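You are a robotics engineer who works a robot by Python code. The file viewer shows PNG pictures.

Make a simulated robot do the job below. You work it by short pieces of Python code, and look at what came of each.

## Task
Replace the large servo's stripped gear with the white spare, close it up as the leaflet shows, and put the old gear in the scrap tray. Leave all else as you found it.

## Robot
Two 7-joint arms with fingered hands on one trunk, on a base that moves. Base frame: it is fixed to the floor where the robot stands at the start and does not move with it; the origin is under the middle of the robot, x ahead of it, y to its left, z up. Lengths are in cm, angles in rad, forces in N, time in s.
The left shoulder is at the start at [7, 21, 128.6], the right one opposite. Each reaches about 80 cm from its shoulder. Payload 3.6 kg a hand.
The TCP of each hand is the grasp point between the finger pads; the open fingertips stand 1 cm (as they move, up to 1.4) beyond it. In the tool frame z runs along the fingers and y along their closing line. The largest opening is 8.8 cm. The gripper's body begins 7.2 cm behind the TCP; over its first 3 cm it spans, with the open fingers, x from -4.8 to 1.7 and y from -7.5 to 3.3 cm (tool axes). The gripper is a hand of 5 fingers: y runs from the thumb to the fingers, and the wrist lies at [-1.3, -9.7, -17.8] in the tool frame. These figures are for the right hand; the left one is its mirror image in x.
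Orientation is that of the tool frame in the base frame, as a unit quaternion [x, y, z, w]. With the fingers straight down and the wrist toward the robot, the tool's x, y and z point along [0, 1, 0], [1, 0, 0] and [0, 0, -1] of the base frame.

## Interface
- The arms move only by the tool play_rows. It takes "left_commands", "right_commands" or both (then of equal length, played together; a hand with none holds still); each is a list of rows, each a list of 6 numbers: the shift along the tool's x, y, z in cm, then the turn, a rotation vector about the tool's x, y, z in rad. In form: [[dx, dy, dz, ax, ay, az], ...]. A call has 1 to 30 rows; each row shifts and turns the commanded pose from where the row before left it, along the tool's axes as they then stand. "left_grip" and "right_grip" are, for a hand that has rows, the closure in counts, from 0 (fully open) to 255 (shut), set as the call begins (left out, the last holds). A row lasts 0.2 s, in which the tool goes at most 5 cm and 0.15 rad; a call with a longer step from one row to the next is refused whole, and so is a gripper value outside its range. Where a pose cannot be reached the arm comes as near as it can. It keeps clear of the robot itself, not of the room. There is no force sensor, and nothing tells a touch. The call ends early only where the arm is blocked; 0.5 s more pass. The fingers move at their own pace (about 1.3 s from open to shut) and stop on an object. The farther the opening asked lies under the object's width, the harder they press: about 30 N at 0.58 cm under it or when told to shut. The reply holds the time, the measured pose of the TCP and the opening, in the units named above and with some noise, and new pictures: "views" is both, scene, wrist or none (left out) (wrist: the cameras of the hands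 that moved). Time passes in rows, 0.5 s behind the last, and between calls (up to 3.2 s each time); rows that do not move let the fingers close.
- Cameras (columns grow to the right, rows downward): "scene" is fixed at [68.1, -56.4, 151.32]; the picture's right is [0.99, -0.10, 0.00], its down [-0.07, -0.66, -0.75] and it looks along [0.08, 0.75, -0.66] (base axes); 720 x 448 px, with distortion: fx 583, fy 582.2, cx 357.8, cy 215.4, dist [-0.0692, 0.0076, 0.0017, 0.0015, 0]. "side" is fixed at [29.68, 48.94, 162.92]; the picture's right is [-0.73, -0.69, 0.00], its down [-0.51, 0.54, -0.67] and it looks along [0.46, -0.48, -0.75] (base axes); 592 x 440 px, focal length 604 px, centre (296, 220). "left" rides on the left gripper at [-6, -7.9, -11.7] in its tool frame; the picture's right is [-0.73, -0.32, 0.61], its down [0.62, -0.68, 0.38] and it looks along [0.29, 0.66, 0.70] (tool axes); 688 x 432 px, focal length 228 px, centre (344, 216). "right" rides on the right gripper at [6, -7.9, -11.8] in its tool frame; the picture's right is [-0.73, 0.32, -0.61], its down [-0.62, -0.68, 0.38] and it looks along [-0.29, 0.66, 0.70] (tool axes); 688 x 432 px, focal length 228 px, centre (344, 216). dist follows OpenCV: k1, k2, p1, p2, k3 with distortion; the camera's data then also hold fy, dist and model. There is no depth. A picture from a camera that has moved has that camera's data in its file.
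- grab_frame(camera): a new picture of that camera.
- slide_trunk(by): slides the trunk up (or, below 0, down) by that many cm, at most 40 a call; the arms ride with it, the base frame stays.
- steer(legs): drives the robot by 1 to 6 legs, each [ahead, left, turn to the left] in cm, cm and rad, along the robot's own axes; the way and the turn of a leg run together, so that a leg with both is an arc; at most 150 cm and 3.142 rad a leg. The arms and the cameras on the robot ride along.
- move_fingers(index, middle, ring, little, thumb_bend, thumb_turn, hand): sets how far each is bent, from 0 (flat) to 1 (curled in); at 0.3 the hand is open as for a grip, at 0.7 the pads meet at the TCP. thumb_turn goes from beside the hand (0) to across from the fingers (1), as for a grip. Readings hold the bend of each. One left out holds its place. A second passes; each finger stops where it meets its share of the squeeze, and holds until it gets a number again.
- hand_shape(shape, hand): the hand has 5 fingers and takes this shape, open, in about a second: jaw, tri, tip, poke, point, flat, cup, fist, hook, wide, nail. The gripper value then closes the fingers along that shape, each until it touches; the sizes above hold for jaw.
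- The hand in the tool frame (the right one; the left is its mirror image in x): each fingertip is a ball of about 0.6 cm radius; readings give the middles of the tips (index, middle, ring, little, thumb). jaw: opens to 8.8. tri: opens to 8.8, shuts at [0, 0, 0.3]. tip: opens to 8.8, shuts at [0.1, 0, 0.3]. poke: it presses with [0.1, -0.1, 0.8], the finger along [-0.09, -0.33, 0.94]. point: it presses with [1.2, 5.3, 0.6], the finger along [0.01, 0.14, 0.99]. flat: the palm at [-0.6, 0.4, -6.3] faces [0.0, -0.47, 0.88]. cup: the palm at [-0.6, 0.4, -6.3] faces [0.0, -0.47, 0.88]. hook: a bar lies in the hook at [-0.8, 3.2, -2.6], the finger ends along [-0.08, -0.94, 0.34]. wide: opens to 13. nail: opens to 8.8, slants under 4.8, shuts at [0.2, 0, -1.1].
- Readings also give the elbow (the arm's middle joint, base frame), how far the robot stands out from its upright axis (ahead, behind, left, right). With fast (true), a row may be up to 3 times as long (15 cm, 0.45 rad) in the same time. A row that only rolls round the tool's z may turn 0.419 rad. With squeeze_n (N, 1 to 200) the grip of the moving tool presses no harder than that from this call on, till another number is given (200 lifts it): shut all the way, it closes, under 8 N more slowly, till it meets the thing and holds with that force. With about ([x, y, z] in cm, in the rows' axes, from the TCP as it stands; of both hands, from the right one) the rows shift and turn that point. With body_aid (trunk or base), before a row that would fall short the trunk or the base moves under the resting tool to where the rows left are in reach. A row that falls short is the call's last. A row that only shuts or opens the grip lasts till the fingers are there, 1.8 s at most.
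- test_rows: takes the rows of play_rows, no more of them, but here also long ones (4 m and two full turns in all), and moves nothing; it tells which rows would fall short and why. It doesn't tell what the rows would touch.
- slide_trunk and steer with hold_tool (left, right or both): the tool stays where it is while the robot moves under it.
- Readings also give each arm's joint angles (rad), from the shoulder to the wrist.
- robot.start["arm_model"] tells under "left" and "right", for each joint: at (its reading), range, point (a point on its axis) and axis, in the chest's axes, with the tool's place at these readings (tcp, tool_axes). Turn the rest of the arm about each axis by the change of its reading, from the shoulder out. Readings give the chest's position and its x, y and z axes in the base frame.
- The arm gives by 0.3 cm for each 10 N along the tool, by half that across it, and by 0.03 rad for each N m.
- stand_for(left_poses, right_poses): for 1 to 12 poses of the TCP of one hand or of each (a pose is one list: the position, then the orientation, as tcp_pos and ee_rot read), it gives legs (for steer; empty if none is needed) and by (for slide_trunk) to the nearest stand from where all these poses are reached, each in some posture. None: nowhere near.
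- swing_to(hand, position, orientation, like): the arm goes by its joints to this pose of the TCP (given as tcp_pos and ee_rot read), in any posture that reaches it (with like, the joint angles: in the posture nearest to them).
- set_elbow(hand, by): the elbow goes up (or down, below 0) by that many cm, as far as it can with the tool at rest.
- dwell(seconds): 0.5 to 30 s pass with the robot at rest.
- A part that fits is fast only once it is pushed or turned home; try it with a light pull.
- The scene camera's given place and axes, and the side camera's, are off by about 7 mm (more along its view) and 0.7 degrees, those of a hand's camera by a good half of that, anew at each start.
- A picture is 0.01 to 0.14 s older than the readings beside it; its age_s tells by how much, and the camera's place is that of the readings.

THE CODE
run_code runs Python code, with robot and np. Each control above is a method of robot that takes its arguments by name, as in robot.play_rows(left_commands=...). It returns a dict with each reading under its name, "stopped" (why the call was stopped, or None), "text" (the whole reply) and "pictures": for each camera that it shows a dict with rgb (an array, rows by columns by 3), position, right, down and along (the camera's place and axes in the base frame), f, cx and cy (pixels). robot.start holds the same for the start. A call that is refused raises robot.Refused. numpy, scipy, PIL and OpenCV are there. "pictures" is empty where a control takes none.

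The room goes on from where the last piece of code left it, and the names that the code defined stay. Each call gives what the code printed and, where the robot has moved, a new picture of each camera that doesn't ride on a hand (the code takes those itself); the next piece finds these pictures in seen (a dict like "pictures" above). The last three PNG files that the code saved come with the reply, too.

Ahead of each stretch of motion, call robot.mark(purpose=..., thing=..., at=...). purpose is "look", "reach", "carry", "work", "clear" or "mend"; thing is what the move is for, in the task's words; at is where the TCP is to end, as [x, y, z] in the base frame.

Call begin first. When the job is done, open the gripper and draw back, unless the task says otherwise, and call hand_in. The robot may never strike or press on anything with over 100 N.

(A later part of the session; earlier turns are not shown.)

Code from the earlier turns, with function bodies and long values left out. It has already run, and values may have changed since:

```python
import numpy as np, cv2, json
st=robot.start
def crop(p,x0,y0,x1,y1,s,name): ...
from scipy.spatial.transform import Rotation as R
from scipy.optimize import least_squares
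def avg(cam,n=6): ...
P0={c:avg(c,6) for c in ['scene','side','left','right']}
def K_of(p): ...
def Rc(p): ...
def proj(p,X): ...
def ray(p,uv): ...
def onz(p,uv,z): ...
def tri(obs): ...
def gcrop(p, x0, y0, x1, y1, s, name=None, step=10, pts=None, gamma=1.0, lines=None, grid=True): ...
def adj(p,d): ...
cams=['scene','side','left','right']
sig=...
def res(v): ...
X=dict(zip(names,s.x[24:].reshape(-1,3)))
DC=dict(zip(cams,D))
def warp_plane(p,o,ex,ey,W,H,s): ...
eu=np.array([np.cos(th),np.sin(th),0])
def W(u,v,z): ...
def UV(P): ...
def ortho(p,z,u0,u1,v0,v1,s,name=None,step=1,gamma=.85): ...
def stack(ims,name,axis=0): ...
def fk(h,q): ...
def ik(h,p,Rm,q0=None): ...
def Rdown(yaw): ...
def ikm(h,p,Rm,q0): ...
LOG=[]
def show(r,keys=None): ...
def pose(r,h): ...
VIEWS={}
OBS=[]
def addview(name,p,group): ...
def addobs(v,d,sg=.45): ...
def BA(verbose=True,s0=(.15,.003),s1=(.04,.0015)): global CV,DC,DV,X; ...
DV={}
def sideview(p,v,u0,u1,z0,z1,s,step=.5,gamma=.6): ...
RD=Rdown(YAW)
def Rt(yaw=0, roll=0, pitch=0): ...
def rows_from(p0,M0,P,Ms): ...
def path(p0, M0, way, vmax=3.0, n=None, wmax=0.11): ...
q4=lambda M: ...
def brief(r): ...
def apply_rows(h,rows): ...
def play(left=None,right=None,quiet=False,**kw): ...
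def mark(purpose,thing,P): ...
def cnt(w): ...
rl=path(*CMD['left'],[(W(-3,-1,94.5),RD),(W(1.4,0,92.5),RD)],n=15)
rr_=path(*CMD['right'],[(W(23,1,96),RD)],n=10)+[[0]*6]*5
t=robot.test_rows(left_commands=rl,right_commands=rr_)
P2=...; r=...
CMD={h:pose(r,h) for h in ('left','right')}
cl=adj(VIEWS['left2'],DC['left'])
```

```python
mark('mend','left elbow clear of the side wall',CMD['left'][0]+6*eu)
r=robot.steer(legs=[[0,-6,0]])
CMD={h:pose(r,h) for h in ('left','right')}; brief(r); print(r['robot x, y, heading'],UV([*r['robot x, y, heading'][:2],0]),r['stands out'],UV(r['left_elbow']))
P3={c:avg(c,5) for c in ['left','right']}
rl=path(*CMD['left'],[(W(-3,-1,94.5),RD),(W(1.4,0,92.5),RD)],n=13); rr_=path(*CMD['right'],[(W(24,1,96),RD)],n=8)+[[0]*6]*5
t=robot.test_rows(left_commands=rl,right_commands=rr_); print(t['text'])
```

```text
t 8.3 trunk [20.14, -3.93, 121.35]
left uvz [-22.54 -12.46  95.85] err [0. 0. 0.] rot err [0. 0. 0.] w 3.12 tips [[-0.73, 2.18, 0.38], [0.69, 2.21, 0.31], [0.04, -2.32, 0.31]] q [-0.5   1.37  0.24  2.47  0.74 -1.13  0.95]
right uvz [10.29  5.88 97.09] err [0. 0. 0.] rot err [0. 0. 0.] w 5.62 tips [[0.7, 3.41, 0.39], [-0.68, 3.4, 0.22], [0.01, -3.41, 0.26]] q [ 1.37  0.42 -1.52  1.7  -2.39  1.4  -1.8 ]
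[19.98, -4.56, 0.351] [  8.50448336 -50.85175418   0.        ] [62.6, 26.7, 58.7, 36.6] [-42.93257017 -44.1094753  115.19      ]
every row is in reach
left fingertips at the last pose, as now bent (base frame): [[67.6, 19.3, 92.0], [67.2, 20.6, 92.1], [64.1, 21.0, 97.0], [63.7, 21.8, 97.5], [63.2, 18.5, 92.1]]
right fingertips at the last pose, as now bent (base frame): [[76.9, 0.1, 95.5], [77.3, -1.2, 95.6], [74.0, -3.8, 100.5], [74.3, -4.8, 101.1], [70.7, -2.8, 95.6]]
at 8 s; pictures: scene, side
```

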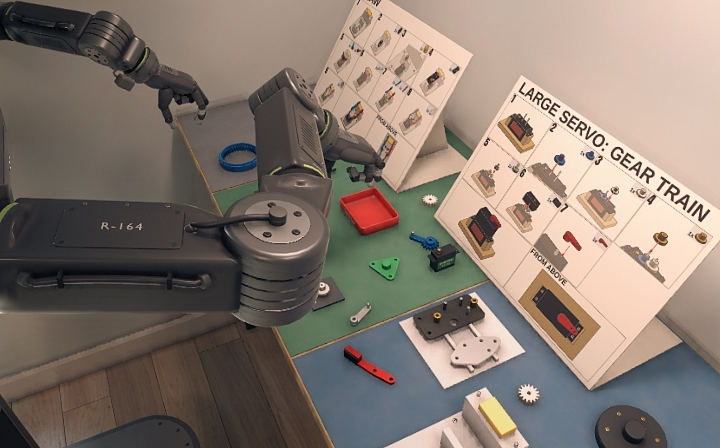

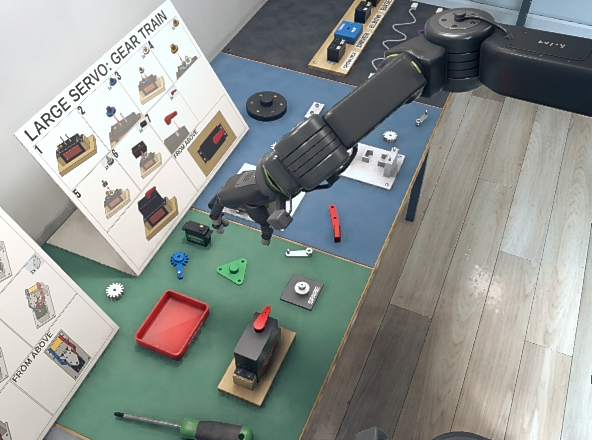

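```python
mark('reach',"large servo's red horn",W(1.4,0,88.9))
r=play(rl,rr_); print(r['stands out'],UV(r['left_elbow']))
P4={c:avg(c,6) for c in ['left','right','side','scene']}
gcrop(P4['right'],0,0,688,432,2,'a.png',step=50); gcrop(P4['left'],0,0,688,432,2,'b.png',step=50)
for h in ('left','right'):
    p,M=pose(r,h); print(h,np.round(M.T@(P4[h]['position']-p),3),np.round(Rc(P4[h])@M,4).tolist())
```

```text
t 12.1 trunk [20.22, -4.1, 121.18]
left uvz [ 1.51 -0.12 92.43] err [ 0.11 -0.12 -0.07] rot err [-0.001 -0.002 -0.004] w 3.11 tips [[-0.73, 2.18, 0.38], [0.69, 2.21, 0.31], [0.04, -2.32, 0.31]] q [ 1.38  0.59 -1.7   1.97  0.67 -1.35  1.54]
right uvz [24.1   0.73 95.85] err [ 0.1  -0.27 -0.15] rot err [ 0.003  0.    -0.004] w 5.62 tips [[0.7, 3.41, 0.39], [-0.68, 3.4, 0.22], [0.01, -3.41, 0.26]] q [ 1.57  0.88 -1.82  2.07 -2.35  1.18 -1.73]
[57.4, 26.7, 41.9, 49.6] [-27.85677496 -17.55642277 115.39      ]
left [ -5.966  -7.787 -11.779] [[-0.7253, -0.3258, 0.6064], [0.6252, -0.6806, 0.3821], [0.2882, 0.6563, 0.6973]]
right [  6.093  -7.935 -11.685] [[-0.7257, 0.3209, -0.6086], [-0.623, -0.6819, 0.3833], [-0.292, 0.6573, 0.6947]]
at 12 s; pictures: scene, side, a.png, b.png
```

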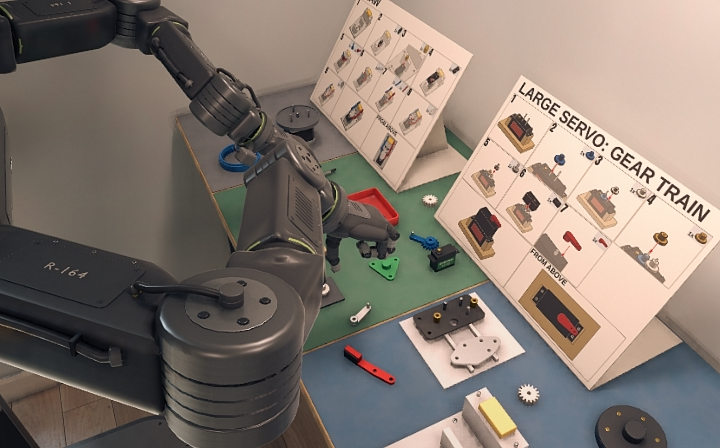

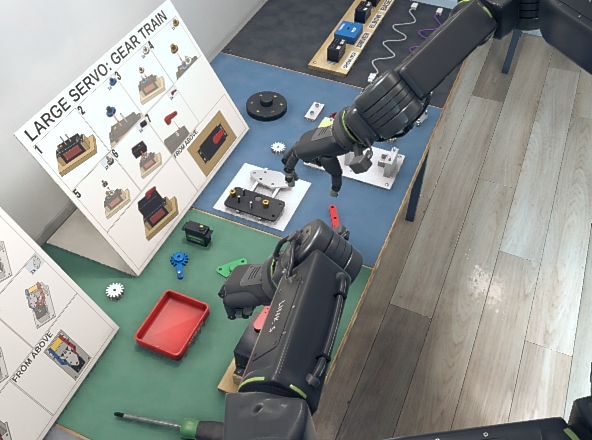

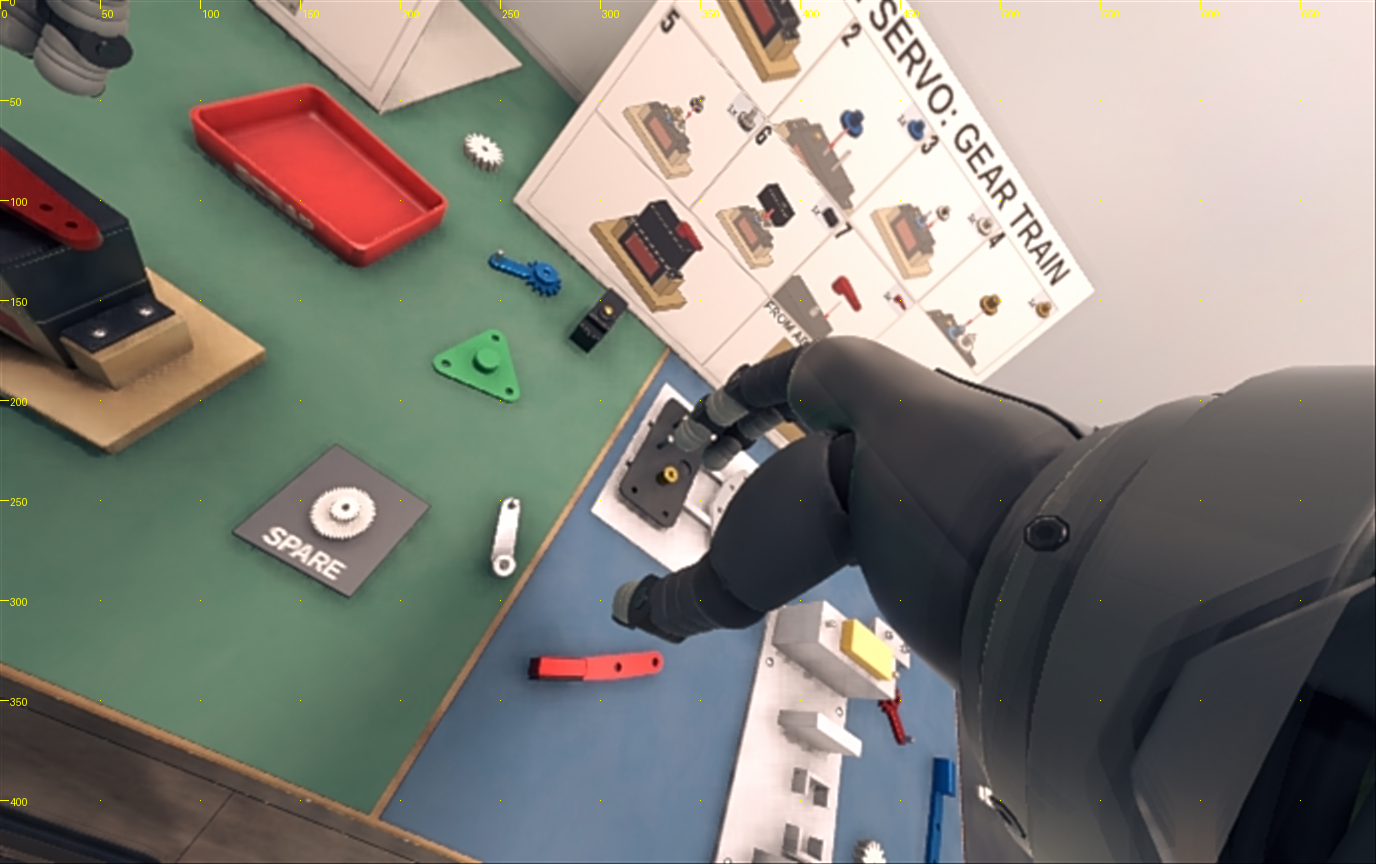

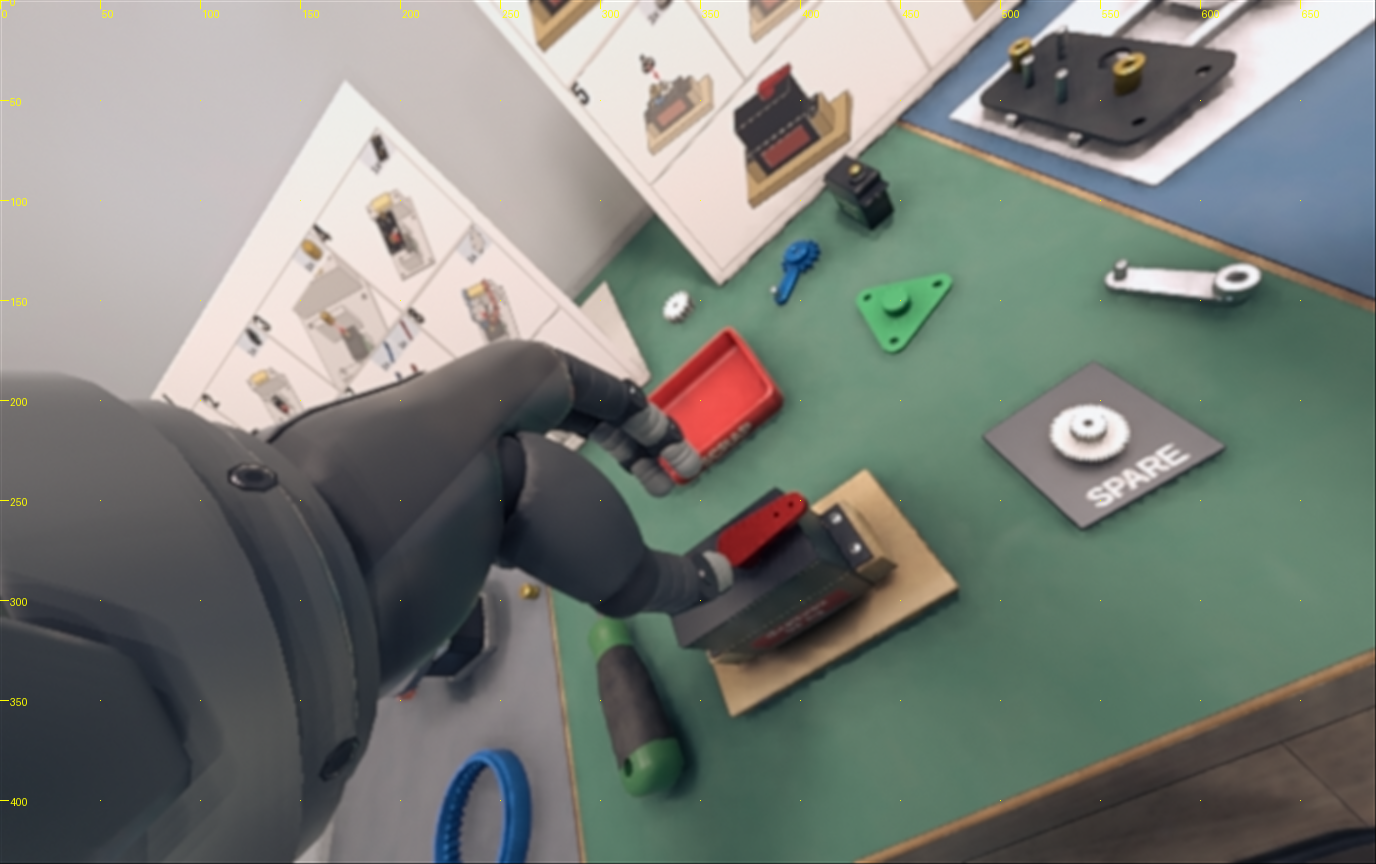

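```python
def gray(p): return p['rgbf']@np.array([.3,.5,.2],np.float32)
def blob(p,uv,sign,rad=4,search=3,g=None):
    g=gray(p) if g is None else g
    u,v=int(round(uv[0])),int(round(uv[1])); n=search+8
    if u<n or v<n or u>=g.shape[1]-n or v>=g.shape[0]-n: 
        g=np.pad(g,30,mode='edge'); o=blob(p,(uv[0]+30,uv[1]+30),sign,rad,search,g); return None if o is None else (o[0]-30,o[1])
    w=g[v-n:v+n+1,u-n:u+n+1]; d=sign*(cv2.GaussianBlur(w,(0,0),1.0)-cv2.GaussianBlur(w,(0,0),2.5))
    c=d[8:-8,8:-8]; iy,ix=np.unravel_index(np.argmax(c),c.shape); iy+=8;ix+=8
    yy,xx=np.mgrid[-1:2,-1:2]; A=np.c_[np.ones(9),xx.ravel(),yy.ravel(),xx.ravel()**2,(xx*yy).ravel(),yy.ravel()**2]
    k=np.linalg.lstsq(A,d[iy-1:iy+2,ix-1:ix+2].ravel(),rcond=None)[0]
    off=np.linalg.solve([[2*k[3],k[4]],[k[4],2*k[5]]],-k[1:3])
    if np.abs(off).max()>1: return None
    return np.array([u-n+ix+off[0],v-n+iy+off[1]]),float(d[iy,ix])
BL={'hornO':-1,'hornI':-1,'spare':-1,'sc+f':1,'sc+n':1,'sc-n':1,'sc-f':1,'g1':-1,'g2':-1,'g3':-1,'wg':-1,'ss':1,'wl':-1}
def cam_of(v): return CV[v] if v in CV else adj(VIEWS[v],DC[VIEWS[v]['cam']])
def autoblobs(v,names,search=3):
    c=cam_of(v); out={}
    for n in names:
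        uv=proj(c,X[n])[0]
        if not(2<uv[0]<c['rgb'].shape[1]-2 and 2<uv[1]<c['rgb'].shape[0]-2): continue
        b=blob(c,uv,BL[n],search=search)
        if b is None: print('  ',n,'none'); continue
        print('  ',n,np.round(b[0],1),'d',np.round(b[0]-uv,1),'str',round(b[1],1)); out[n]=b[0]
    return out
addview('right3',P3['right'],1); addview('left3',P3['left'],1); addview('right4',P4['right'],1); addview('left4',P4['left'],1)
AB={}
for v in ['right2','right3','right4','left2','left3','left4']:
    print(v); AB[v]=autoblobs(v,list(BL),search=4)
pts=np.array(list(X.values()))
gcrop(cam_of('left4'),320,170,630,370,4.5,'a.png',pts=proj(cam_of('left4'),pts),gamma=.7)
gcrop(cam_of('right4'),0,0,280,310,4,'b.png',pts=proj(cam_of('right4'),pts),gamma=.7)
gcrop(cam_of('right2'),65,245,365,432,4.5,'c.png',pts=proj(cam_of('right2'),pts),gamma=.7)
```

```text
right2
   hornO [248.9 347.3] d [1.2 2.4] str 42.5
   hornI [240.7 343. ] d [0.9 2.6] str 56.5
   spare [300.7 394.5] d [-3.1 -4.3] str 60.0
   sc+f [152.4 290.7] d [1.7 3.7] str 59.0
   sc+n [134.6 308. ] d [2.8 2.4] str 53.0
   sc-n [223.4 353.8] d [-2.4 -0.5] str 4.5
   sc-f none
   g1 [333.4 279.5] d [0.4 1.1] str 39.4
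   g2 none
   g3 none
   wg [317.2 177.5] d [0.4 0.8] str 25.6
   ss [378.6 254.4] d [-1.  -4.7] str 0.3
   wl [355.2 403.8] d [0.5 1.2] str 55.3
right3
   hornO [176.6 308. ] d [0.1 1.7] str 38.9
   hornI [166.9 302.6] d [0.3 1.7] str 50.9
   spare [259.9 377.6] d [0.3 1.4] str 64.3
   sc+f [ 76.8 247.9] d [-0.9  0.6] str 0.2
   sc+n none
   sc-n [166.1 324.1] d [1.4 1. ] str 36.9
   sc-f [180. 302.] d [-0.1 -2.6] str 20.4
   g1 [304.  257.7] d [0.2 0.8] str 47.8
   g2 [286.  278.3] d [0.2 0.9] str 54.2
   g3 [312.1 285.5] d [-0.1  1. ] str 48.7
   wg [291.2 154.3] d [0.4 0.4] str 39.7
   ss [354.6 238.7] d [0.2 0.7] str 41.1
   wl [320.9 384.8] d [0.2 0.9] str 73.4
right4
   hornO [ 35.7 112.2] d [-2.9 -0.2] str 19.0
   hornI [ 22.6 103.5] d [-3.   0.2] str 17.7
   spare [172.6 253.3] d [-0.9  0.7] str 79.3
   sc-n [ 49.8 166.7] d [-1.2  0.9] str 72.0
   sc-f [ 72.7 155.9] d [-1.1  1.2] str 75.5
   g1 [247.6 168.8] d [-0.5  0.2] str 41.5
   g2 [222.9 181.2] d [-0.7 -0.1] str 39.9
   g3 [254.5 195.2] d [-0.6  0.4] str 43.2
   wg [242.3  74.2] d [-0.4 -0.5] str 40.0
   ss [304.1 155. ] d [-0.3  0.2] str 71.3
   wl [251.9 282.1] d [-0.7  0.5] str 52.1
left2
   sc+f [531.5  68.7] d [ 3.2 -1.3] str 48.7
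   sc+n [544.7  72.3] d [ 3.5 -1.3] str 52.1
   sc-n [628.8   8. ] d [2.3 4.1] str 9.4
   sc-f [605.1  -1.3] d [-3.5 -3.9] str 16.0
   wg [447.7  23.9] d [4.6 4. ] str 34.1
left3
   hornO none
   hornI none
   sc+f [483.8 108.2] d [ 1.4 -0.3] str 49.3
   sc+n [493.4 113.7] d [0.8 0.1] str 41.5
   sc-n [568.8  56.3] d [2.  3.7] str 4.3
   sc-f [550.5  45. ] d [-2.1 -4.4] str 2.3
   g1 [533.9   3.2] d [ 1.9 -0.5] str 24.8
   g2 none
   wg [422.3  49.4] d [4.2 4.1] str 29.0
left4
   hornO none
   hornI [387.9 257.1] d [-2.6  2.6] str 15.0
   spare [543.9 211.2] d [0.6 1.8] str 64.9
   sc+f [353.8 303.2] d [0.4 0.7] str 7.8
   sc+n none
   sc-n [428.2 273.7] d [-1.   2.3] str 61.6
   sc-f [418.2 259.2] d [-1.1  2. ] str 55.7
   g1 [433.4 148.5] d [-0.4  0.2] str 32.6
   g2 [446.7 170. ] d [-0.5  0.7] str 37.0
   g3 [468.5 141.8] d [0.1 0.5] str 39.5
   wg none
   ss [427.3  84.5] d [-0.4 -0.5] str 48.5
   wl [620.  138.2] d [3.8 0.6] str 62.0
at 12 s; pictures: a.png, b.png, c.png
```

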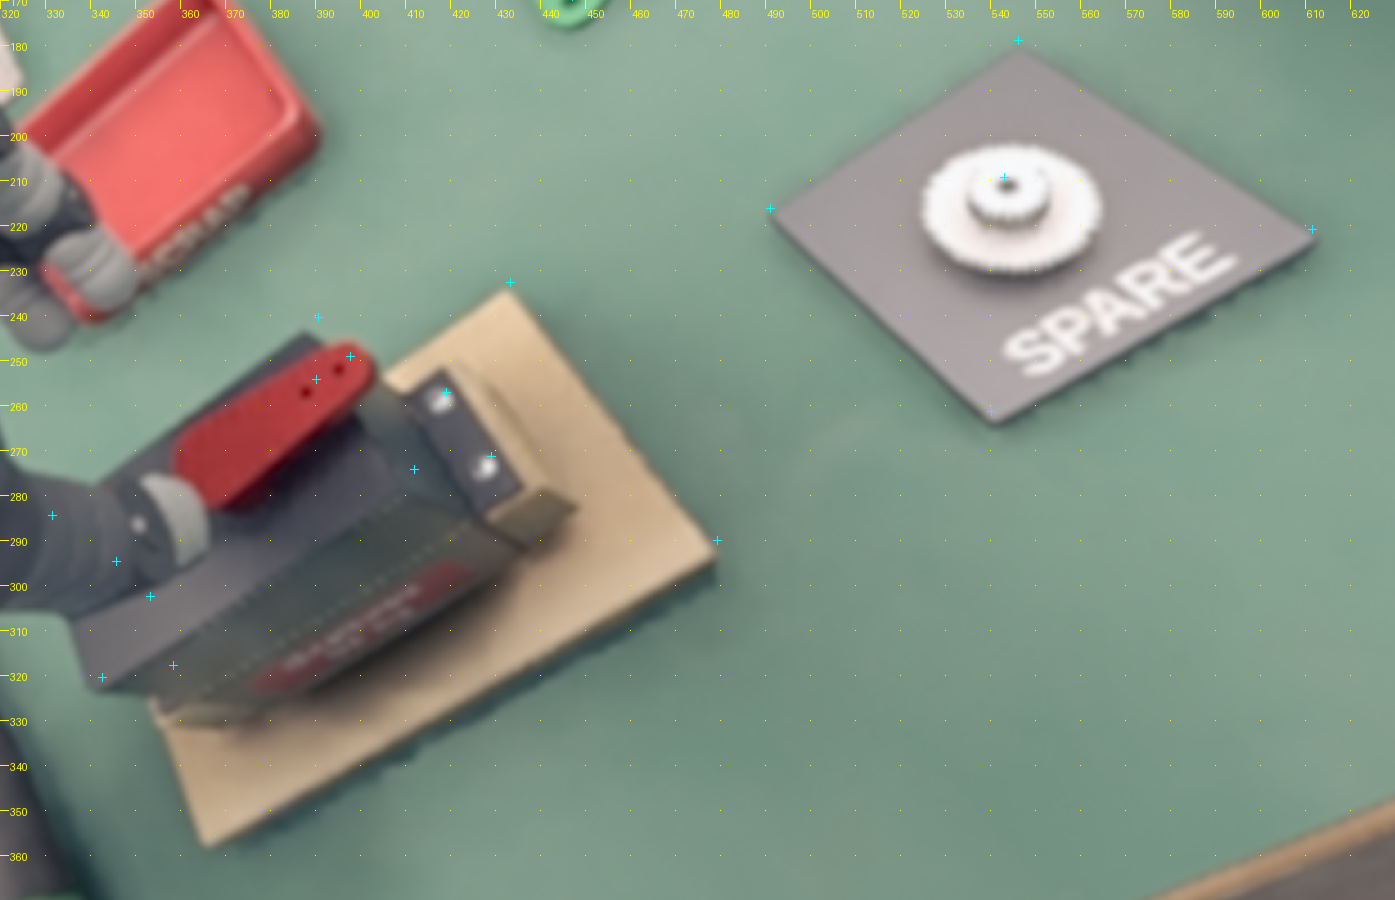

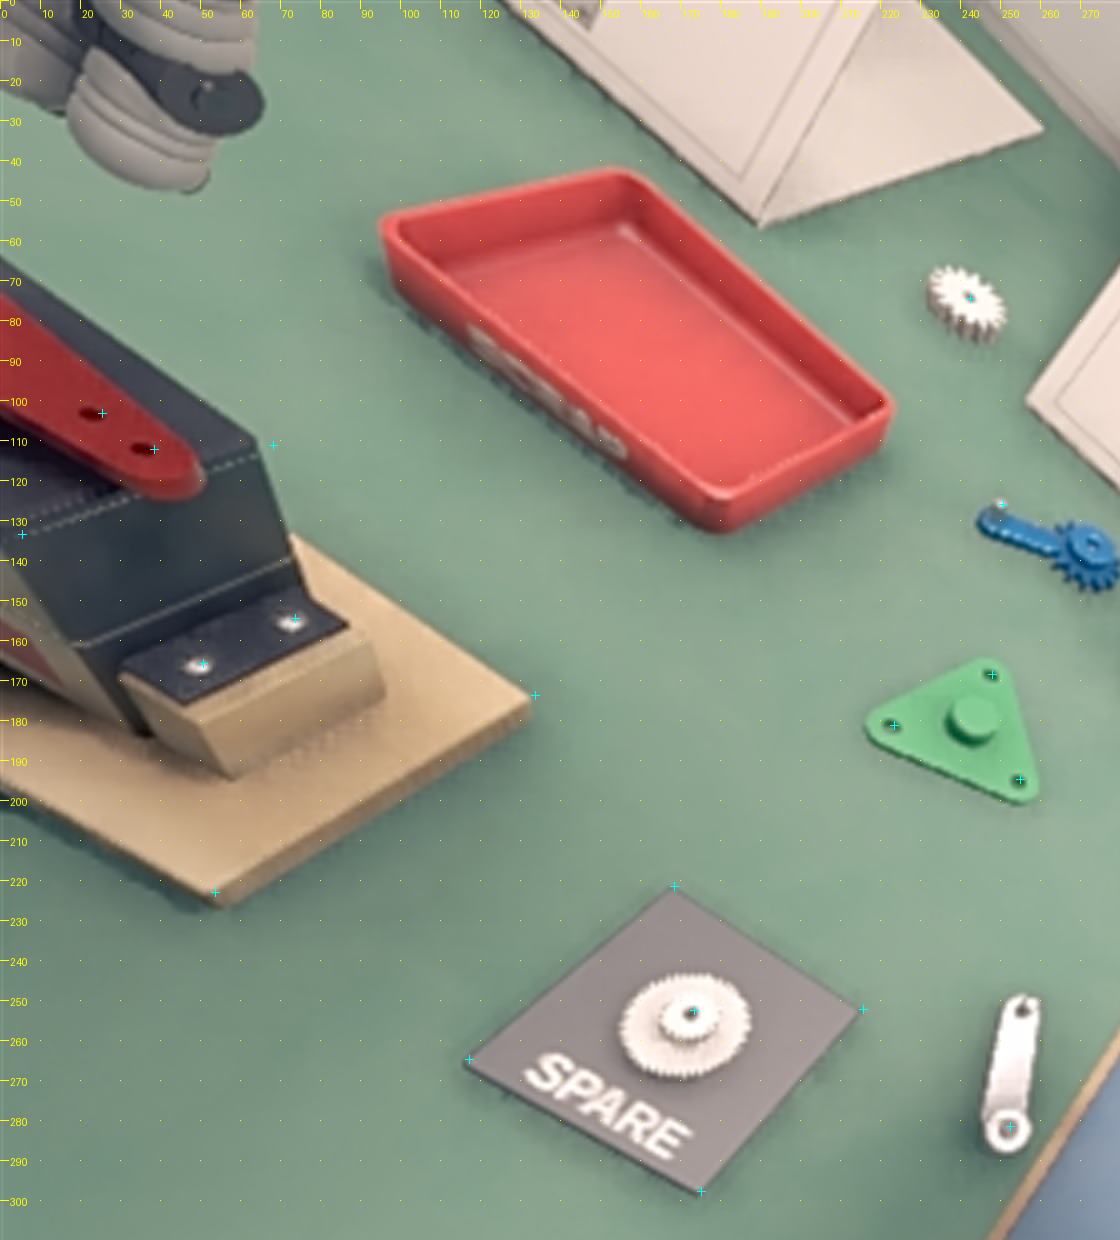

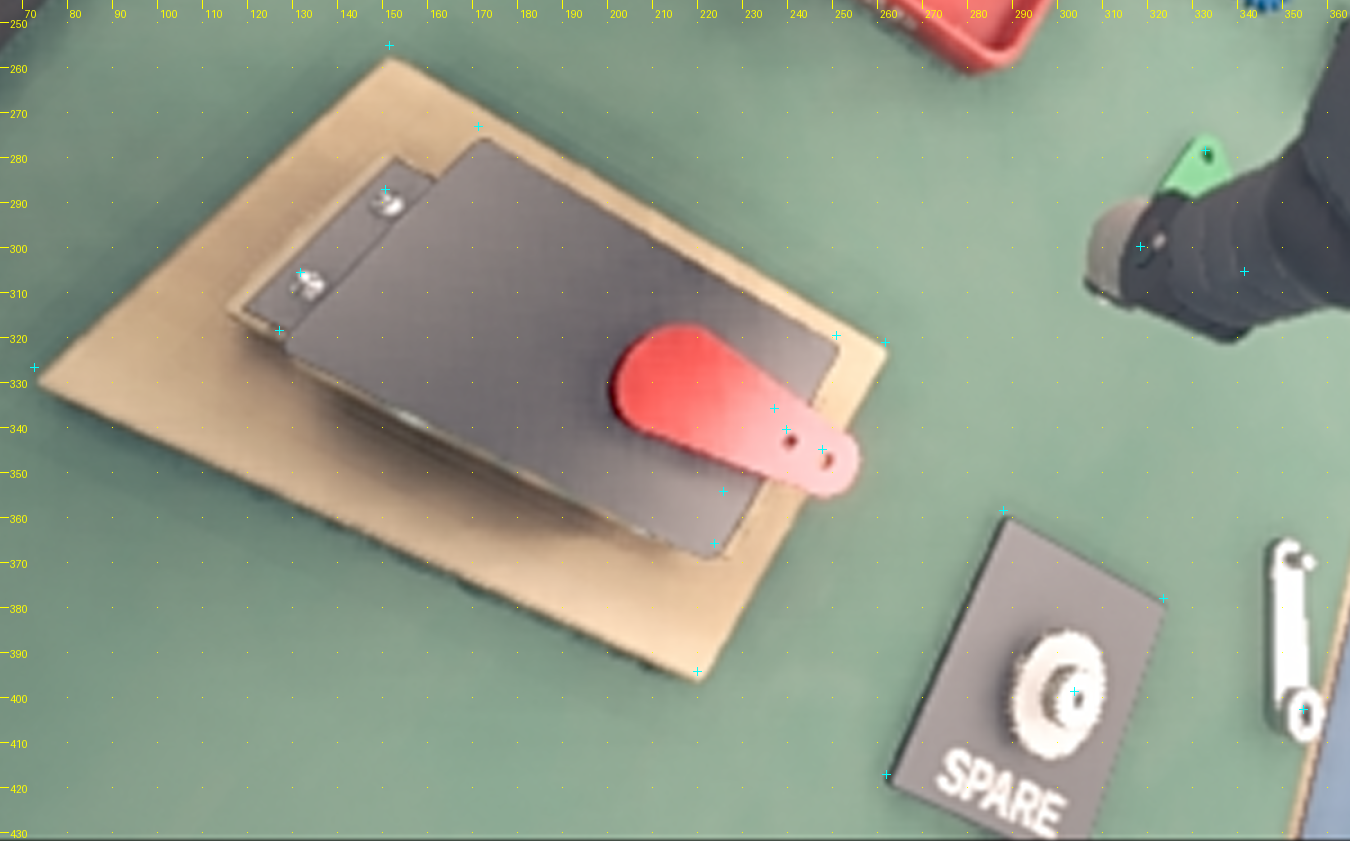

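```python
keep={'right2':['hornO','hornI','g1','wg','wl'],'right3':['hornO','hornI','spare','sc-n','g1','g2','g3','wg','ss','wl'],
'right4':['hornO','hornI','spare','sc-n','sc-f','g1','g2','g3','wg','ss','wl'],'left2':['sc+f','sc+n'],'left3':['sc+f','sc+n','g1'],'left4':['hornI','spare','sc-n','sc-f','g1','g2','g3','ss','wl']}
for v in keep: addobs(v,{n:AB[v][n] for n in keep[v]},.35)
addobs('left4',{'bd-f':(432.9,233.8),'bd-n':(479.3,293.1),'bd+n':(365.3,358.7),'hornO':(395.1,252),'cardA':(546.7,180),'cardB':(612.9,223.3),'cardC':(540.9,264),'cardD':(491.1,217.8)})
addobs('right4',{'bd-f':(133,175),'bd-n':(52.5,224),'cardD':(168,222),'cardA':(215,253),'cardB':(174.75,298),'cardC':(116.5,265.75)})
addobs('right2',{'bd+f':(151.9,257.2),'bd+n':(73,329.9),'bd-n':(220.8,396.8),'bd-f':(262.6,323.4),'cardD':(288.3,359.9),'cardA':(324.3,379.2),'cardC':(262.8,419),'spare':(304.3,400.6),'sc+f':(151.2,290.1),'sc+n':(133.4,308.3)})
OBS[:]=[(v,n,uv,(1.0 if n.startswith('cv') else s)) for v,n,uv,s in OBS]
BA(s0=(.06,.002),s1=(.05,.0015))
for n in X: print(n,np.round(UV(X[n]),2))
# nominal camera mounts from all samples
MOUNT={}
for h in ('left','right'):
    print(h,[np.round(Rc(VIEWS[v])@pose(rr,h)[1],3)[2].tolist() for v,rr in ((h+'4',LOG[-1]),(h+'0',st))])
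```

```text
scene [-0.1238  0.0213 -1.3519 -0.0045 -0.0026 -0.0061] [0.3  0.3  0.31]
side [-0.3092  0.0618  0.5876  0.0041  0.0002 -0.0019] [0.24 0.26 0.24]
left [ 0.3064  0.0746 -0.4381 -0.0032  0.0017  0.0068] [0.15 0.13 0.18]
right [-0.2344 -0.1843 -0.496   0.002   0.0019  0.0032] [0.14 0.13 0.18]
left0 [-0.0462 -0.0086 -0.0016 -0.0015  0.0016  0.0009]
right0 [-0.0372 -0.0126 -0.0278 -0.0007  0.0019  0.0009]
right1 [ 0.0246  0.0799  0.0242  0.0006 -0.0005  0.0012]
left1 [ 0.0545  0.0213 -0.06   -0.0004 -0.0024 -0.001 ]
left2 [-0.0422 -0.0059  0.0327  0.0003  0.0016  0.0007]
right2 [-0.0314 -0.0534 -0.004  -0.0004 -0.0005 -0.0009]
right3 [-0.0037 -0.0095 -0.0147 -0.0001  0.0003  0.0002]
left3 [-0.0076 -0.0166 -0.0054 -0.0003  0.0003  0.0009]
right4 [ 0.0242 -0.0178  0.0036  0.0006 -0.0002 -0.0006]
left4 [ 0.0433  0.0111  0.0248  0.0009 -0.0001 -0.0001]
scene0 rms 0.27 []
side0 rms 0.25 []
left0 rms 0.29 []
right0 rms 0.25 []
right1 rms 0.28 []
left1 rms 0.35 [('cv+n', [0.5, 1.5])]
left2 rms 0.13 []
right2 rms 0.2 []
right3 rms 0.14 []
left3 rms 0.18 []
right4 rms 0.15 []
left4 rms 0.21 []
hornO [ 4.02 -0.17 88.96]
hornI [ 3.32 -0.17 88.96]
spare [14.47 -1.16 81.98]
cardA [17.26  1.61 80.04]
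cardB [17.23 -3.89 80.05]
cardC [11.76 -3.89 80.03]
cardD [11.73  1.58 80.02]
bd+f [-6.47  3.3  80.82]
bd+n [-6.45 -3.64 80.77]
bd-n [ 6.52 -3.62 80.75]
bd-f [ 6.51  3.3  80.8 ]
cv+f [-3.48  1.57 87.64]
cv+n [-3.48 -1.9  87.76]
cv-n [ 3.65 -1.83 87.57]
cv-f [ 3.59  1.63 87.56]
sc+f [-4.18  0.65 83.69]
sc+n [-4.2  -0.98 83.74]
sc-n [ 4.26 -0.94 83.74]
sc-f [ 4.24  0.64 83.75]
g1 [13.1  13.32 80.07]
g2 [12.26  9.33 80.1 ]
g3 [16.14 10.61 80.08]
wg [ 2.1  26.98 80.65]
ss [17.56 18.98 83.95]
bp [ 9.2  18.91 81.1 ]
wl [22.32  0.84 80.88]
post [28.4 12.  82.4]
left [[0.288, 0.656, 0.697], [0.291, 0.655, 0.697]]
right [[-0.292, 0.657, 0.695], [-0.289, 0.658, 0.695]]
at 12 s; pictures: none, as the robot has not moved
```

```python
So=np.mean([X[k] for k in ['bd+f','bd+n','bd-n','bd-f']],0)*[1,1,0]
def sphere_line(c,C,rad=.6):
    d=C-c['position']; L=np.linalg.norm(d); d/=L; a=np.cross(d,[0,0,1.]);a/=np.linalg.norm(a);b=np.cross(d,a)
    t=np.linspace(0,2*np.pi,40); return proj(c,C+rad*(np.outer(np.cos(t),a)+np.outer(np.sin(t),b)))
MNT={'left':(np.array([-6,-7.9,-11.7]),np.array([[-0.7258,-0.3232,0.6073],[0.6232,-0.6821,0.3825],[0.2906,0.6561,0.6965]])),
     'right':(np.array([6,-7.9,-11.8]),np.array([[-0.7262,0.3220,-0.6074],[-0.6229,-0.6820,0.3832],[-0.2908,0.6566,0.6959]]))}
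for h in MNT:
    U,_,V=np.linalg.svd(MNT[h][1]); MNT[h]=(MNT[h][0],U@V)
def toolcam(p,h=None):
    # the camera in its hand's tool frame
    h=h or p['cam']; q=dict(p); q['cx']=343.5;q['cy']=215.5; q['position']=MNT[h][0]; q['right'],q['down'],q['along']=MNT[h][1]
    return adj(q,DC[h])
def tipover(p,r,h,box,s=7,gamma=.6):
    c=toolcam(p,h); T=np.array(r[h+'_fingertips'])
    return gcrop(c,*box,s,lines=[sphere_line(c,T[i]) for i in (0,1,4)],gamma=gamma)
r4=LOG[-1]
stack([tipover(P0['left'],st,'left',(290,175,400,355),6),tipover(P4['left'],r4,'left',(290,175,400,355),6)],'a.png',1)
stack([tipover(P0['right'],st,'right',(285,175,395,355),6),tipover(P4['right'],r4,'right',(285,175,395,355),6)],'b.png',1)
def tipsW(r,h):
    p,M=pose(r,h); return p+np.array(r[h+'_fingertips'])@M.T
T=tipsW(r4,'left'); c=CV['right4']
i1=gcrop(c,0,0,90,70,6,lines=[sphere_line(c,T[i]) for i in (0,1,4)],gamma=.7)
T=tipsW(r4,'right'); c=dict(CV['side0']); c['rgbf']=P4['side']['rgbf']
i2=gcrop(c,275,150,355,210,9,lines=[sphere_line(c,T[i]) for i in (0,1,4)],gamma=.7)
c=dict(CV['scene0']); c['rgbf']=P4['scene']['rgbf']
i3=gcrop(c,320,225,400,285,9,lines=[sphere_line(c,T[i]) for i in (0,1,4)],gamma=.7)
stack([i1,i2,i3],'c.png')
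```

```text
at 12 s; pictures: a.png, b.png, c.png
```

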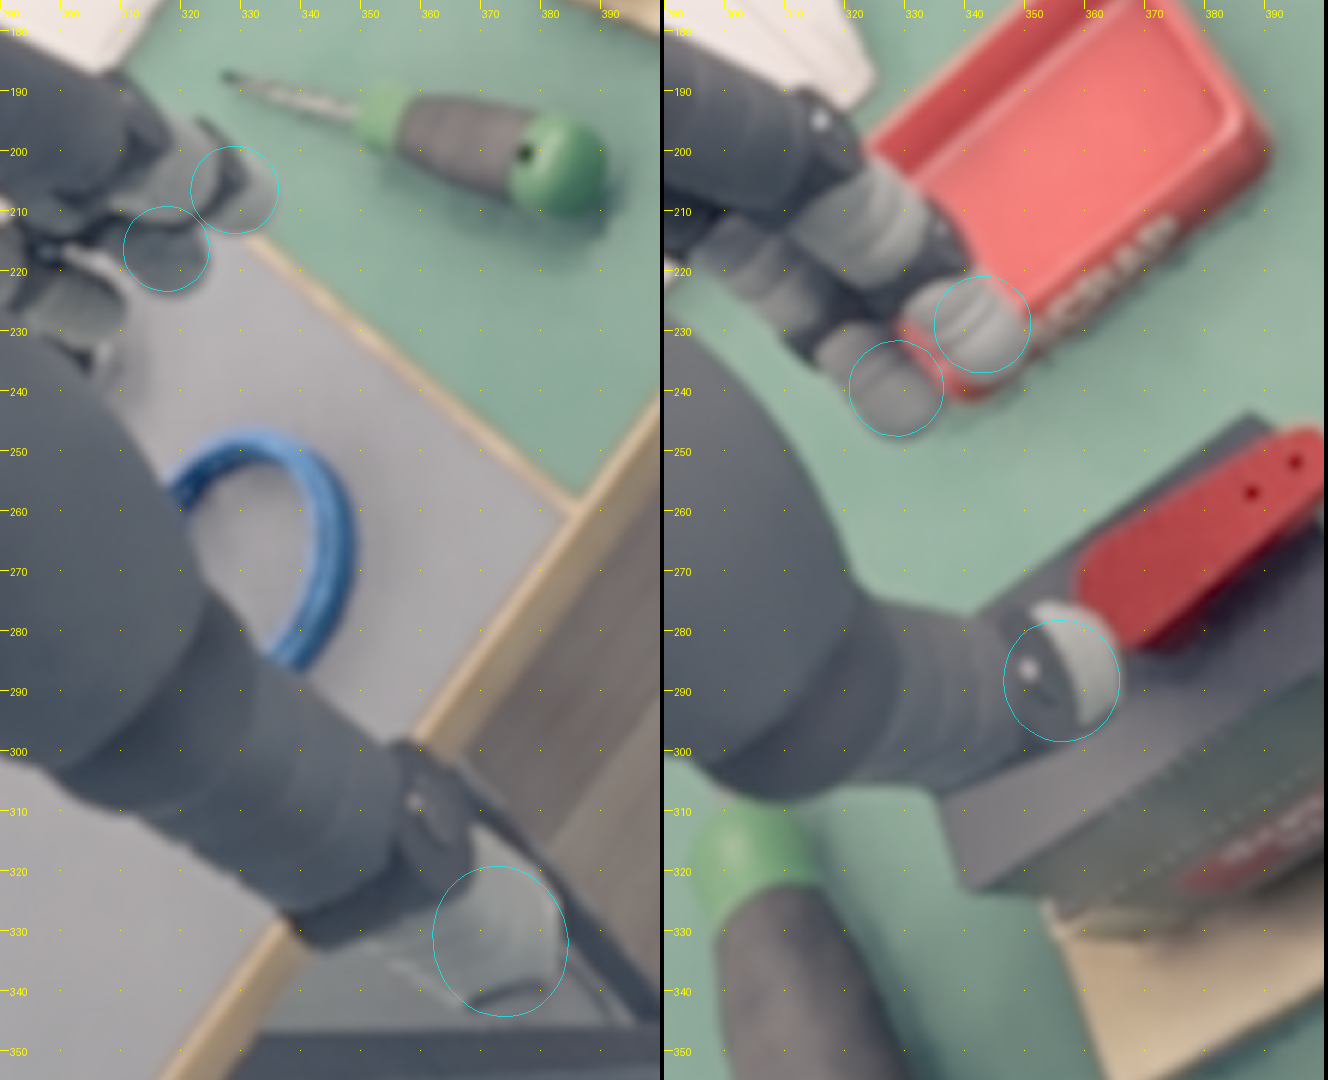

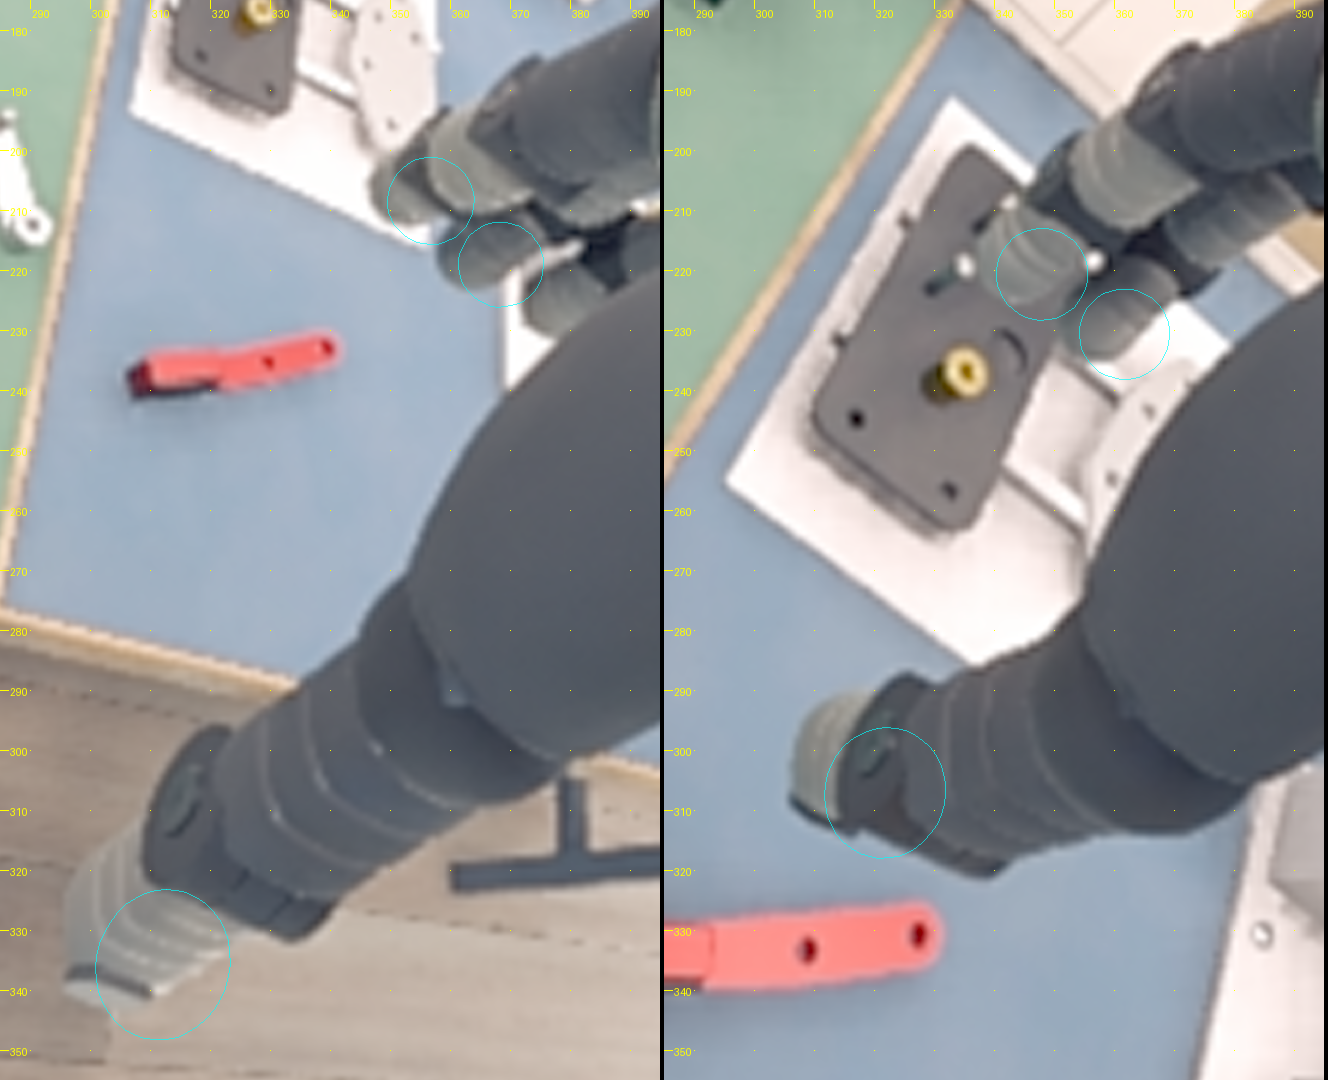

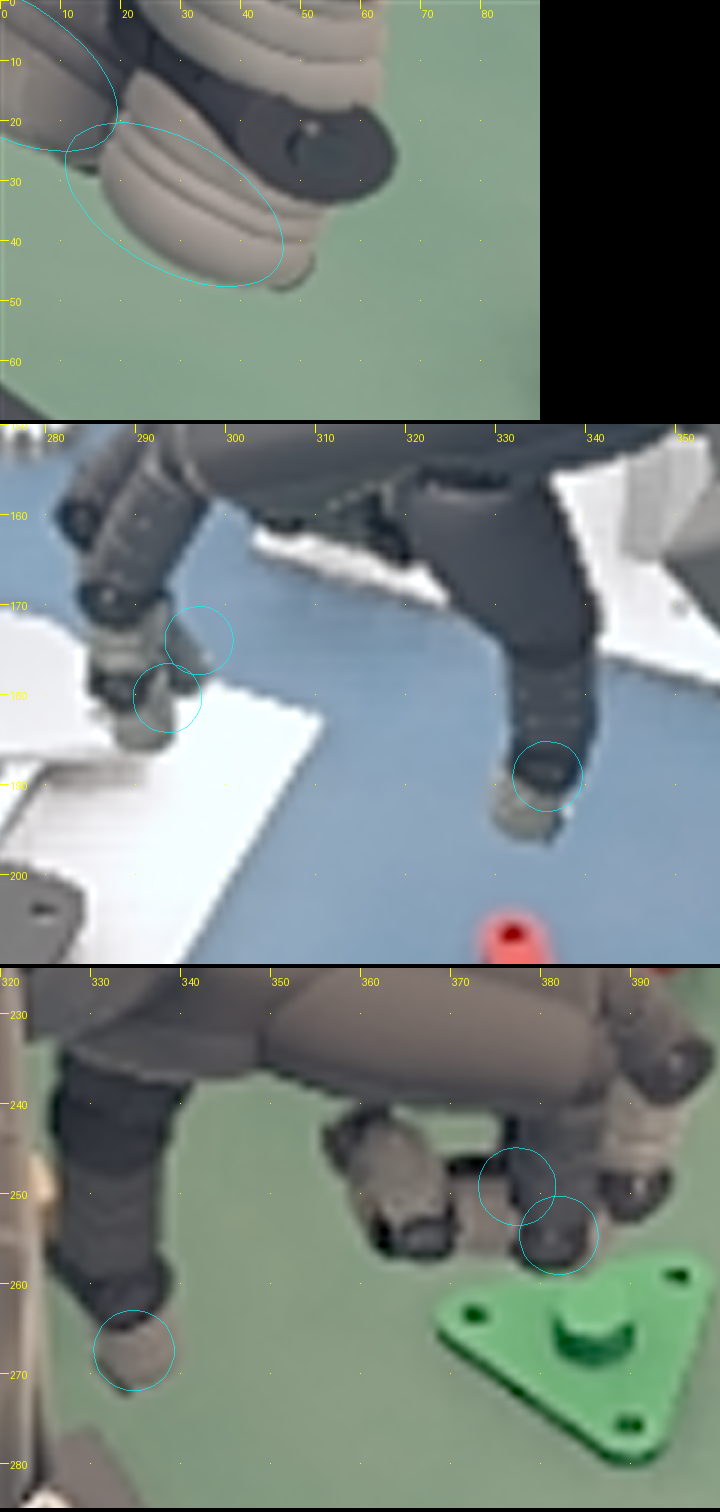

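```python
TIPOBS=[]  # (cam, kind, 3D point, uv, sigma)
def own(h,r,i,uv,sg=.8): TIPOBS.append((h,'own',np.array(r[h+'_fingertips'][i]),np.array(uv,float),sg))
def other(view,h,r,i,uv,sg=1.0): TIPOBS.append((view,'w',tipsW(r,h)[i],np.array(uv,float),sg))
own('left',r4,0,(342.7,229.5));own('left',r4,1,(328.4,240));own('left',st,0,(328.8,206.8));own('left',st,1,(317.8,217));own('left',st,4,(373.3,332),1.5)
own('right',r4,0,(345,217.7));own('right',r4,1,(358.6,227.4));own('right',st,0,(353.8,204.9));own('right',st,1,(365,216.1));own('right',st,4,(304.7,330.8),1.5)
other('side0','right',r4,0,(290.8,182.8),.8);other('side0','right',r4,4,(333.5,192.3),.8);other('side0','right',r4,1,(294.3,176.3),1)
other('scene0','right',r4,4,(334.9,267.6),.8)
other('right4','left',r4,0,(34,34),2.5)
def BA(verbose=True,s0=(.06,.002),s1=(.05,.0015)):
    global X,DC,DV,CV
    names=sorted({o[1] for o in OBS}); vn=list(VIEWS); hv=[v for v in vn if VIEWS[v]['cam'] in('left','right')]
    x0=[DC[c] for c in cams]+[DV.get(v,np.zeros(6)) for v in hv]
    X0=[X[n] if n in X else tri([(cam_of(o[0]),o[2]) for o in OBS if o[1]==n])[0] for n in names]
    nc=6*len(x0); idx={n:i for i,n in enumerate(names)}
    byv={v:[o for o in OBS if o[0]==v] for v in vn}
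    arr={v:(np.array([idx[o[1]] for o in byv[v]],int),np.array([o[2] for o in byv[v]]),np.array([o[3] for o in byv[v]])) for v in vn if byv[v]}
    TC={h:dict(position=MNT[h][0],right=MNT[h][1][0],down=MNT[h][1][1],along=MNT[h][1][2],f=228.5,cx=343.5,cy=215.5) for h in MNT}
    def camv(v,D):
        d=D[cams.index(VIEWS[v]['cam'])].copy()
        if v in hv: d+=D[4+hv.index(v)]
        return adj(VIEWS[v],d)
    def tipres(D,C):
        T={h:adj(TC[h],D[cams.index(h)]) for h in TC}
        return [(proj(T[a] if k=='own' else C[a],P)[0]-uv)/sg for a,k,P,uv,sg in TIPOBS]
    def res(x):
        D=x[:nc].reshape(-1,6);Xs=x[nc:].reshape(-1,3); r=[]; C={v:camv(v,D) for v in vn}
        for v,(ii,uv,sg) in arr.items():
            e=(proj(C[v],Xs[ii])-uv)/sg[:,None]; e=e/(1+(e/2)**2)**.25; r.append(e.ravel())
        r+=[D[i]/sig[c] for i,c in enumerate(cams)]
        for j,v in enumerate(hv):
            a,b=s0 if VIEWS[v]['group']==0 else s1
            r.append(D[4+j]/[a,a,a,b,b,b])
        return np.concatenate(r+tipres(D,C))
    s=least_squares(res,np.r_[np.ravel(x0),np.ravel(X0)],x_scale='jac',max_nfev=15)
    D=s.x[:nc].reshape(-1,6); X.update(dict(zip(names,s.x[nc:].reshape(-1,3))))
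    DC=dict(zip(cams,D[:4])); DV=dict(zip(hv,D[4:])); CV={v:camv(v,D) for v in vn}
    sd=np.sqrt(np.diag(np.linalg.inv(s.jac.T@s.jac)))
    if verbose:
        for i,c in enumerate(cams): print(c,np.round(DC[c],4),np.round(sd[6*i:6*i+3],2))
        for v,(ii,uv,sg) in arr.items():
            e=proj(CV[v],s.x[nc:].reshape(-1,3)[ii])-uv; print(v,np.round(DV.get(v,0),3),'rms',np.round(np.sqrt((e**2).mean()),2),[(names[i],np.round(x,1).tolist()) for i,x in zip(ii,e) if np.abs(x).max()>1])
        print([(o[0],np.round(e*o[4],1).tolist()) for o,e in zip(TIPOBS,tipres(D,CV))])
BA()
So=np.mean([X[k] for k in ['bd+f','bd+n','bd-n','bd-f']],0)*[1,1,0]; print(So)
for n in X: print(n,np.round(UV(X[n]),2))
print('left tips',[np.round(UV(t),2) for t in tipsW(r4,'left')[[0,1,4]]])
```

```text
scene [-0.1116 -0.0366 -1.7563 -0.0036 -0.0016 -0.0074] [0.26 0.26 0.26]
side [-0.1855 -0.1686  0.327   0.0035 -0.002  -0.0025] [0.23 0.24 0.18]
left [ 0.3174  0.029  -0.7675 -0.0044 -0.0003  0.0067] [0.05 0.04 0.07]
right [ 0.0131  0.0109 -0.7361  0.0034  0.001   0.0026] [0.04 0.04 0.06]
scene0 0 rms 0.27 []
side0 0 rms 0.25 []
left0 [-0.045 -0.03  -0.002 -0.002  0.002  0.001] rms 0.28 []
right0 [-0.017 -0.031 -0.009 -0.001  0.001  0.001] rms 0.25 []
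right1 [ 0.019  0.066  0.019  0.    -0.     0.001] rms 0.27 []
left1 [ 0.054  0.023 -0.059 -0.    -0.002 -0.001] rms 0.34 [('cv+n', [0.5, 1.5])]
left2 [-0.039 -0.003  0.032  0.     0.001  0.001] rms 0.12 []
right2 [-0.038 -0.065 -0.006 -0.    -0.    -0.001] rms 0.21 []
right3 [-0.01  -0.018 -0.024 -0.     0.     0.   ] rms 0.15 []
left3 [-0.    -0.018 -0.01  -0.     0.     0.001] rms 0.19 []
right4 [ 0.018 -0.017 -0.026  0.     0.    -0.   ] rms 0.15 []
left4 [ 0.077 -0.003 -0.003  0.001 -0.001  0.   ] rms 0.21 []
[('left', [-0.2, 0.2]), ('left', [0.1, 0.1]), ('left', [0.0, 0.9]), ('left', [-0.2, 0.3]), ('left', [-1.4, -2.2]), ('right', [-0.4, 0.1]), ('right', [-0.4, 0.3]), ('right', [-0.3, 1.0]), ('right', [0.1, 0.3]), ('right', [3.5, -1.5]), ('side0', [0.7, -0.4]), ('side0', [0.1, -1.2]), ('side0', [0.7, -0.3]), ('scene0', [0.7, -0.4]), ('right4', [-2.8, 0.3])]
[64.67649103 20.28937371  0.        ]
hornO [ 3.99 -0.   89.2 ]
hornI [ 3.29 -0.   89.2 ]
spare [14.44 -1.02 82.23]
cardA [17.24  1.75 80.3 ]
cardB [17.2  -3.75 80.31]
cardC [11.73 -3.74 80.28]
cardD [11.72  1.73 80.28]
bd+f [-6.49  3.48 81.03]
bd+n [-6.48 -3.47 80.98]
bd-n [ 6.49 -3.47 81.  ]
bd-f [ 6.49  3.46 81.05]
cv+f [-3.51  1.75 87.87]
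cv+n [-3.52 -1.72 87.99]
cv-n [ 3.61 -1.67 87.81]
cv-f [ 3.56  1.79 87.8 ]
sc+f [-4.21  0.83 83.91]
sc+n [-4.23 -0.8  83.96]
sc-n [ 4.24 -0.78 83.98]
sc-f [ 4.21  0.8  83.99]
g1 [13.1  13.46 80.33]
g2 [12.25  9.47 80.35]
g3 [16.13 10.75 80.34]
wg [ 2.11 27.15 80.89]
ss [17.57 19.13 84.2 ]
bp [ 9.21 19.07 81.35]
wl [22.3   0.97 81.14]
post [28.41 12.12 82.67]
left tips [array([ 1.97,  2.44, 92.05]), array([ 0.55,  2.46, 92.12]), array([ 1.22, -2.06, 92.12])]
at 12 s; pictures: none, as the robot has not moved
```

```python
def campose(p):
    h=p['cam'] if 'cam' in p else None
    M=Rc(p).T@MNT[h][1]; return p['position']-M@MNT[h][0],M
for i in range(3):
    r=robot.dwell(seconds=.5)
    g=[robot.grab_frame(camera='left')['pictures']['left'] for k in range(2)]
    for x in g: x['cam']='left'
    print(r['time'],r['left_tcp_pos'],r['left_ee_rot'],r['left_joint angles'],r['left_fingertips'][0],[np.round(campose(x)[0],3) for x in g],g[0]['position'],g[0]['along'])
print(np.round(campose(P4['left'])[0],3),r4['left_tcp_pos'])
```

```text
12.6 [65.35, 19.21, 92.42] [0.573, 0.819, 0.0, 0.001] [1.379, 0.588, -1.705, 1.972, 0.67, -1.353, 1.543] [-0.73, 2.18, 0.38] [array([65.457, 19.255, 92.496]), array([65.457, 19.255, 92.496])] [ 60.06  10.95 104.21] [ 0.5186  0.4949 -0.6972]
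13.1 [65.35, 19.21, 92.42] [0.573, 0.819, 0.0, 0.001] [1.379, 0.588, -1.705, 1.972, 0.67, -1.353, 1.543] [-0.73, 2.18, 0.38] [array([65.457, 19.255, 92.496]), array([65.457, 19.255, 92.496])] [ 60.06  10.95 104.21] [ 0.5186  0.4949 -0.6972]
13.6 [65.35, 19.21, 92.42] [0.573, 0.819, 0.0, 0.001] [1.379, 0.588, -1.705, 1.972, 0.67, -1.353, 1.543] [-0.73, 2.18, 0.38] [array([65.456, 19.254, 92.496]), array([65.456, 19.254, 92.496])] [ 60.06  10.95 104.21] [ 0.5186  0.4949 -0.6972]
[65.451 19.244 92.498] [65.34, 19.2, 92.43]
at 14 s; pictures: scene, side
```

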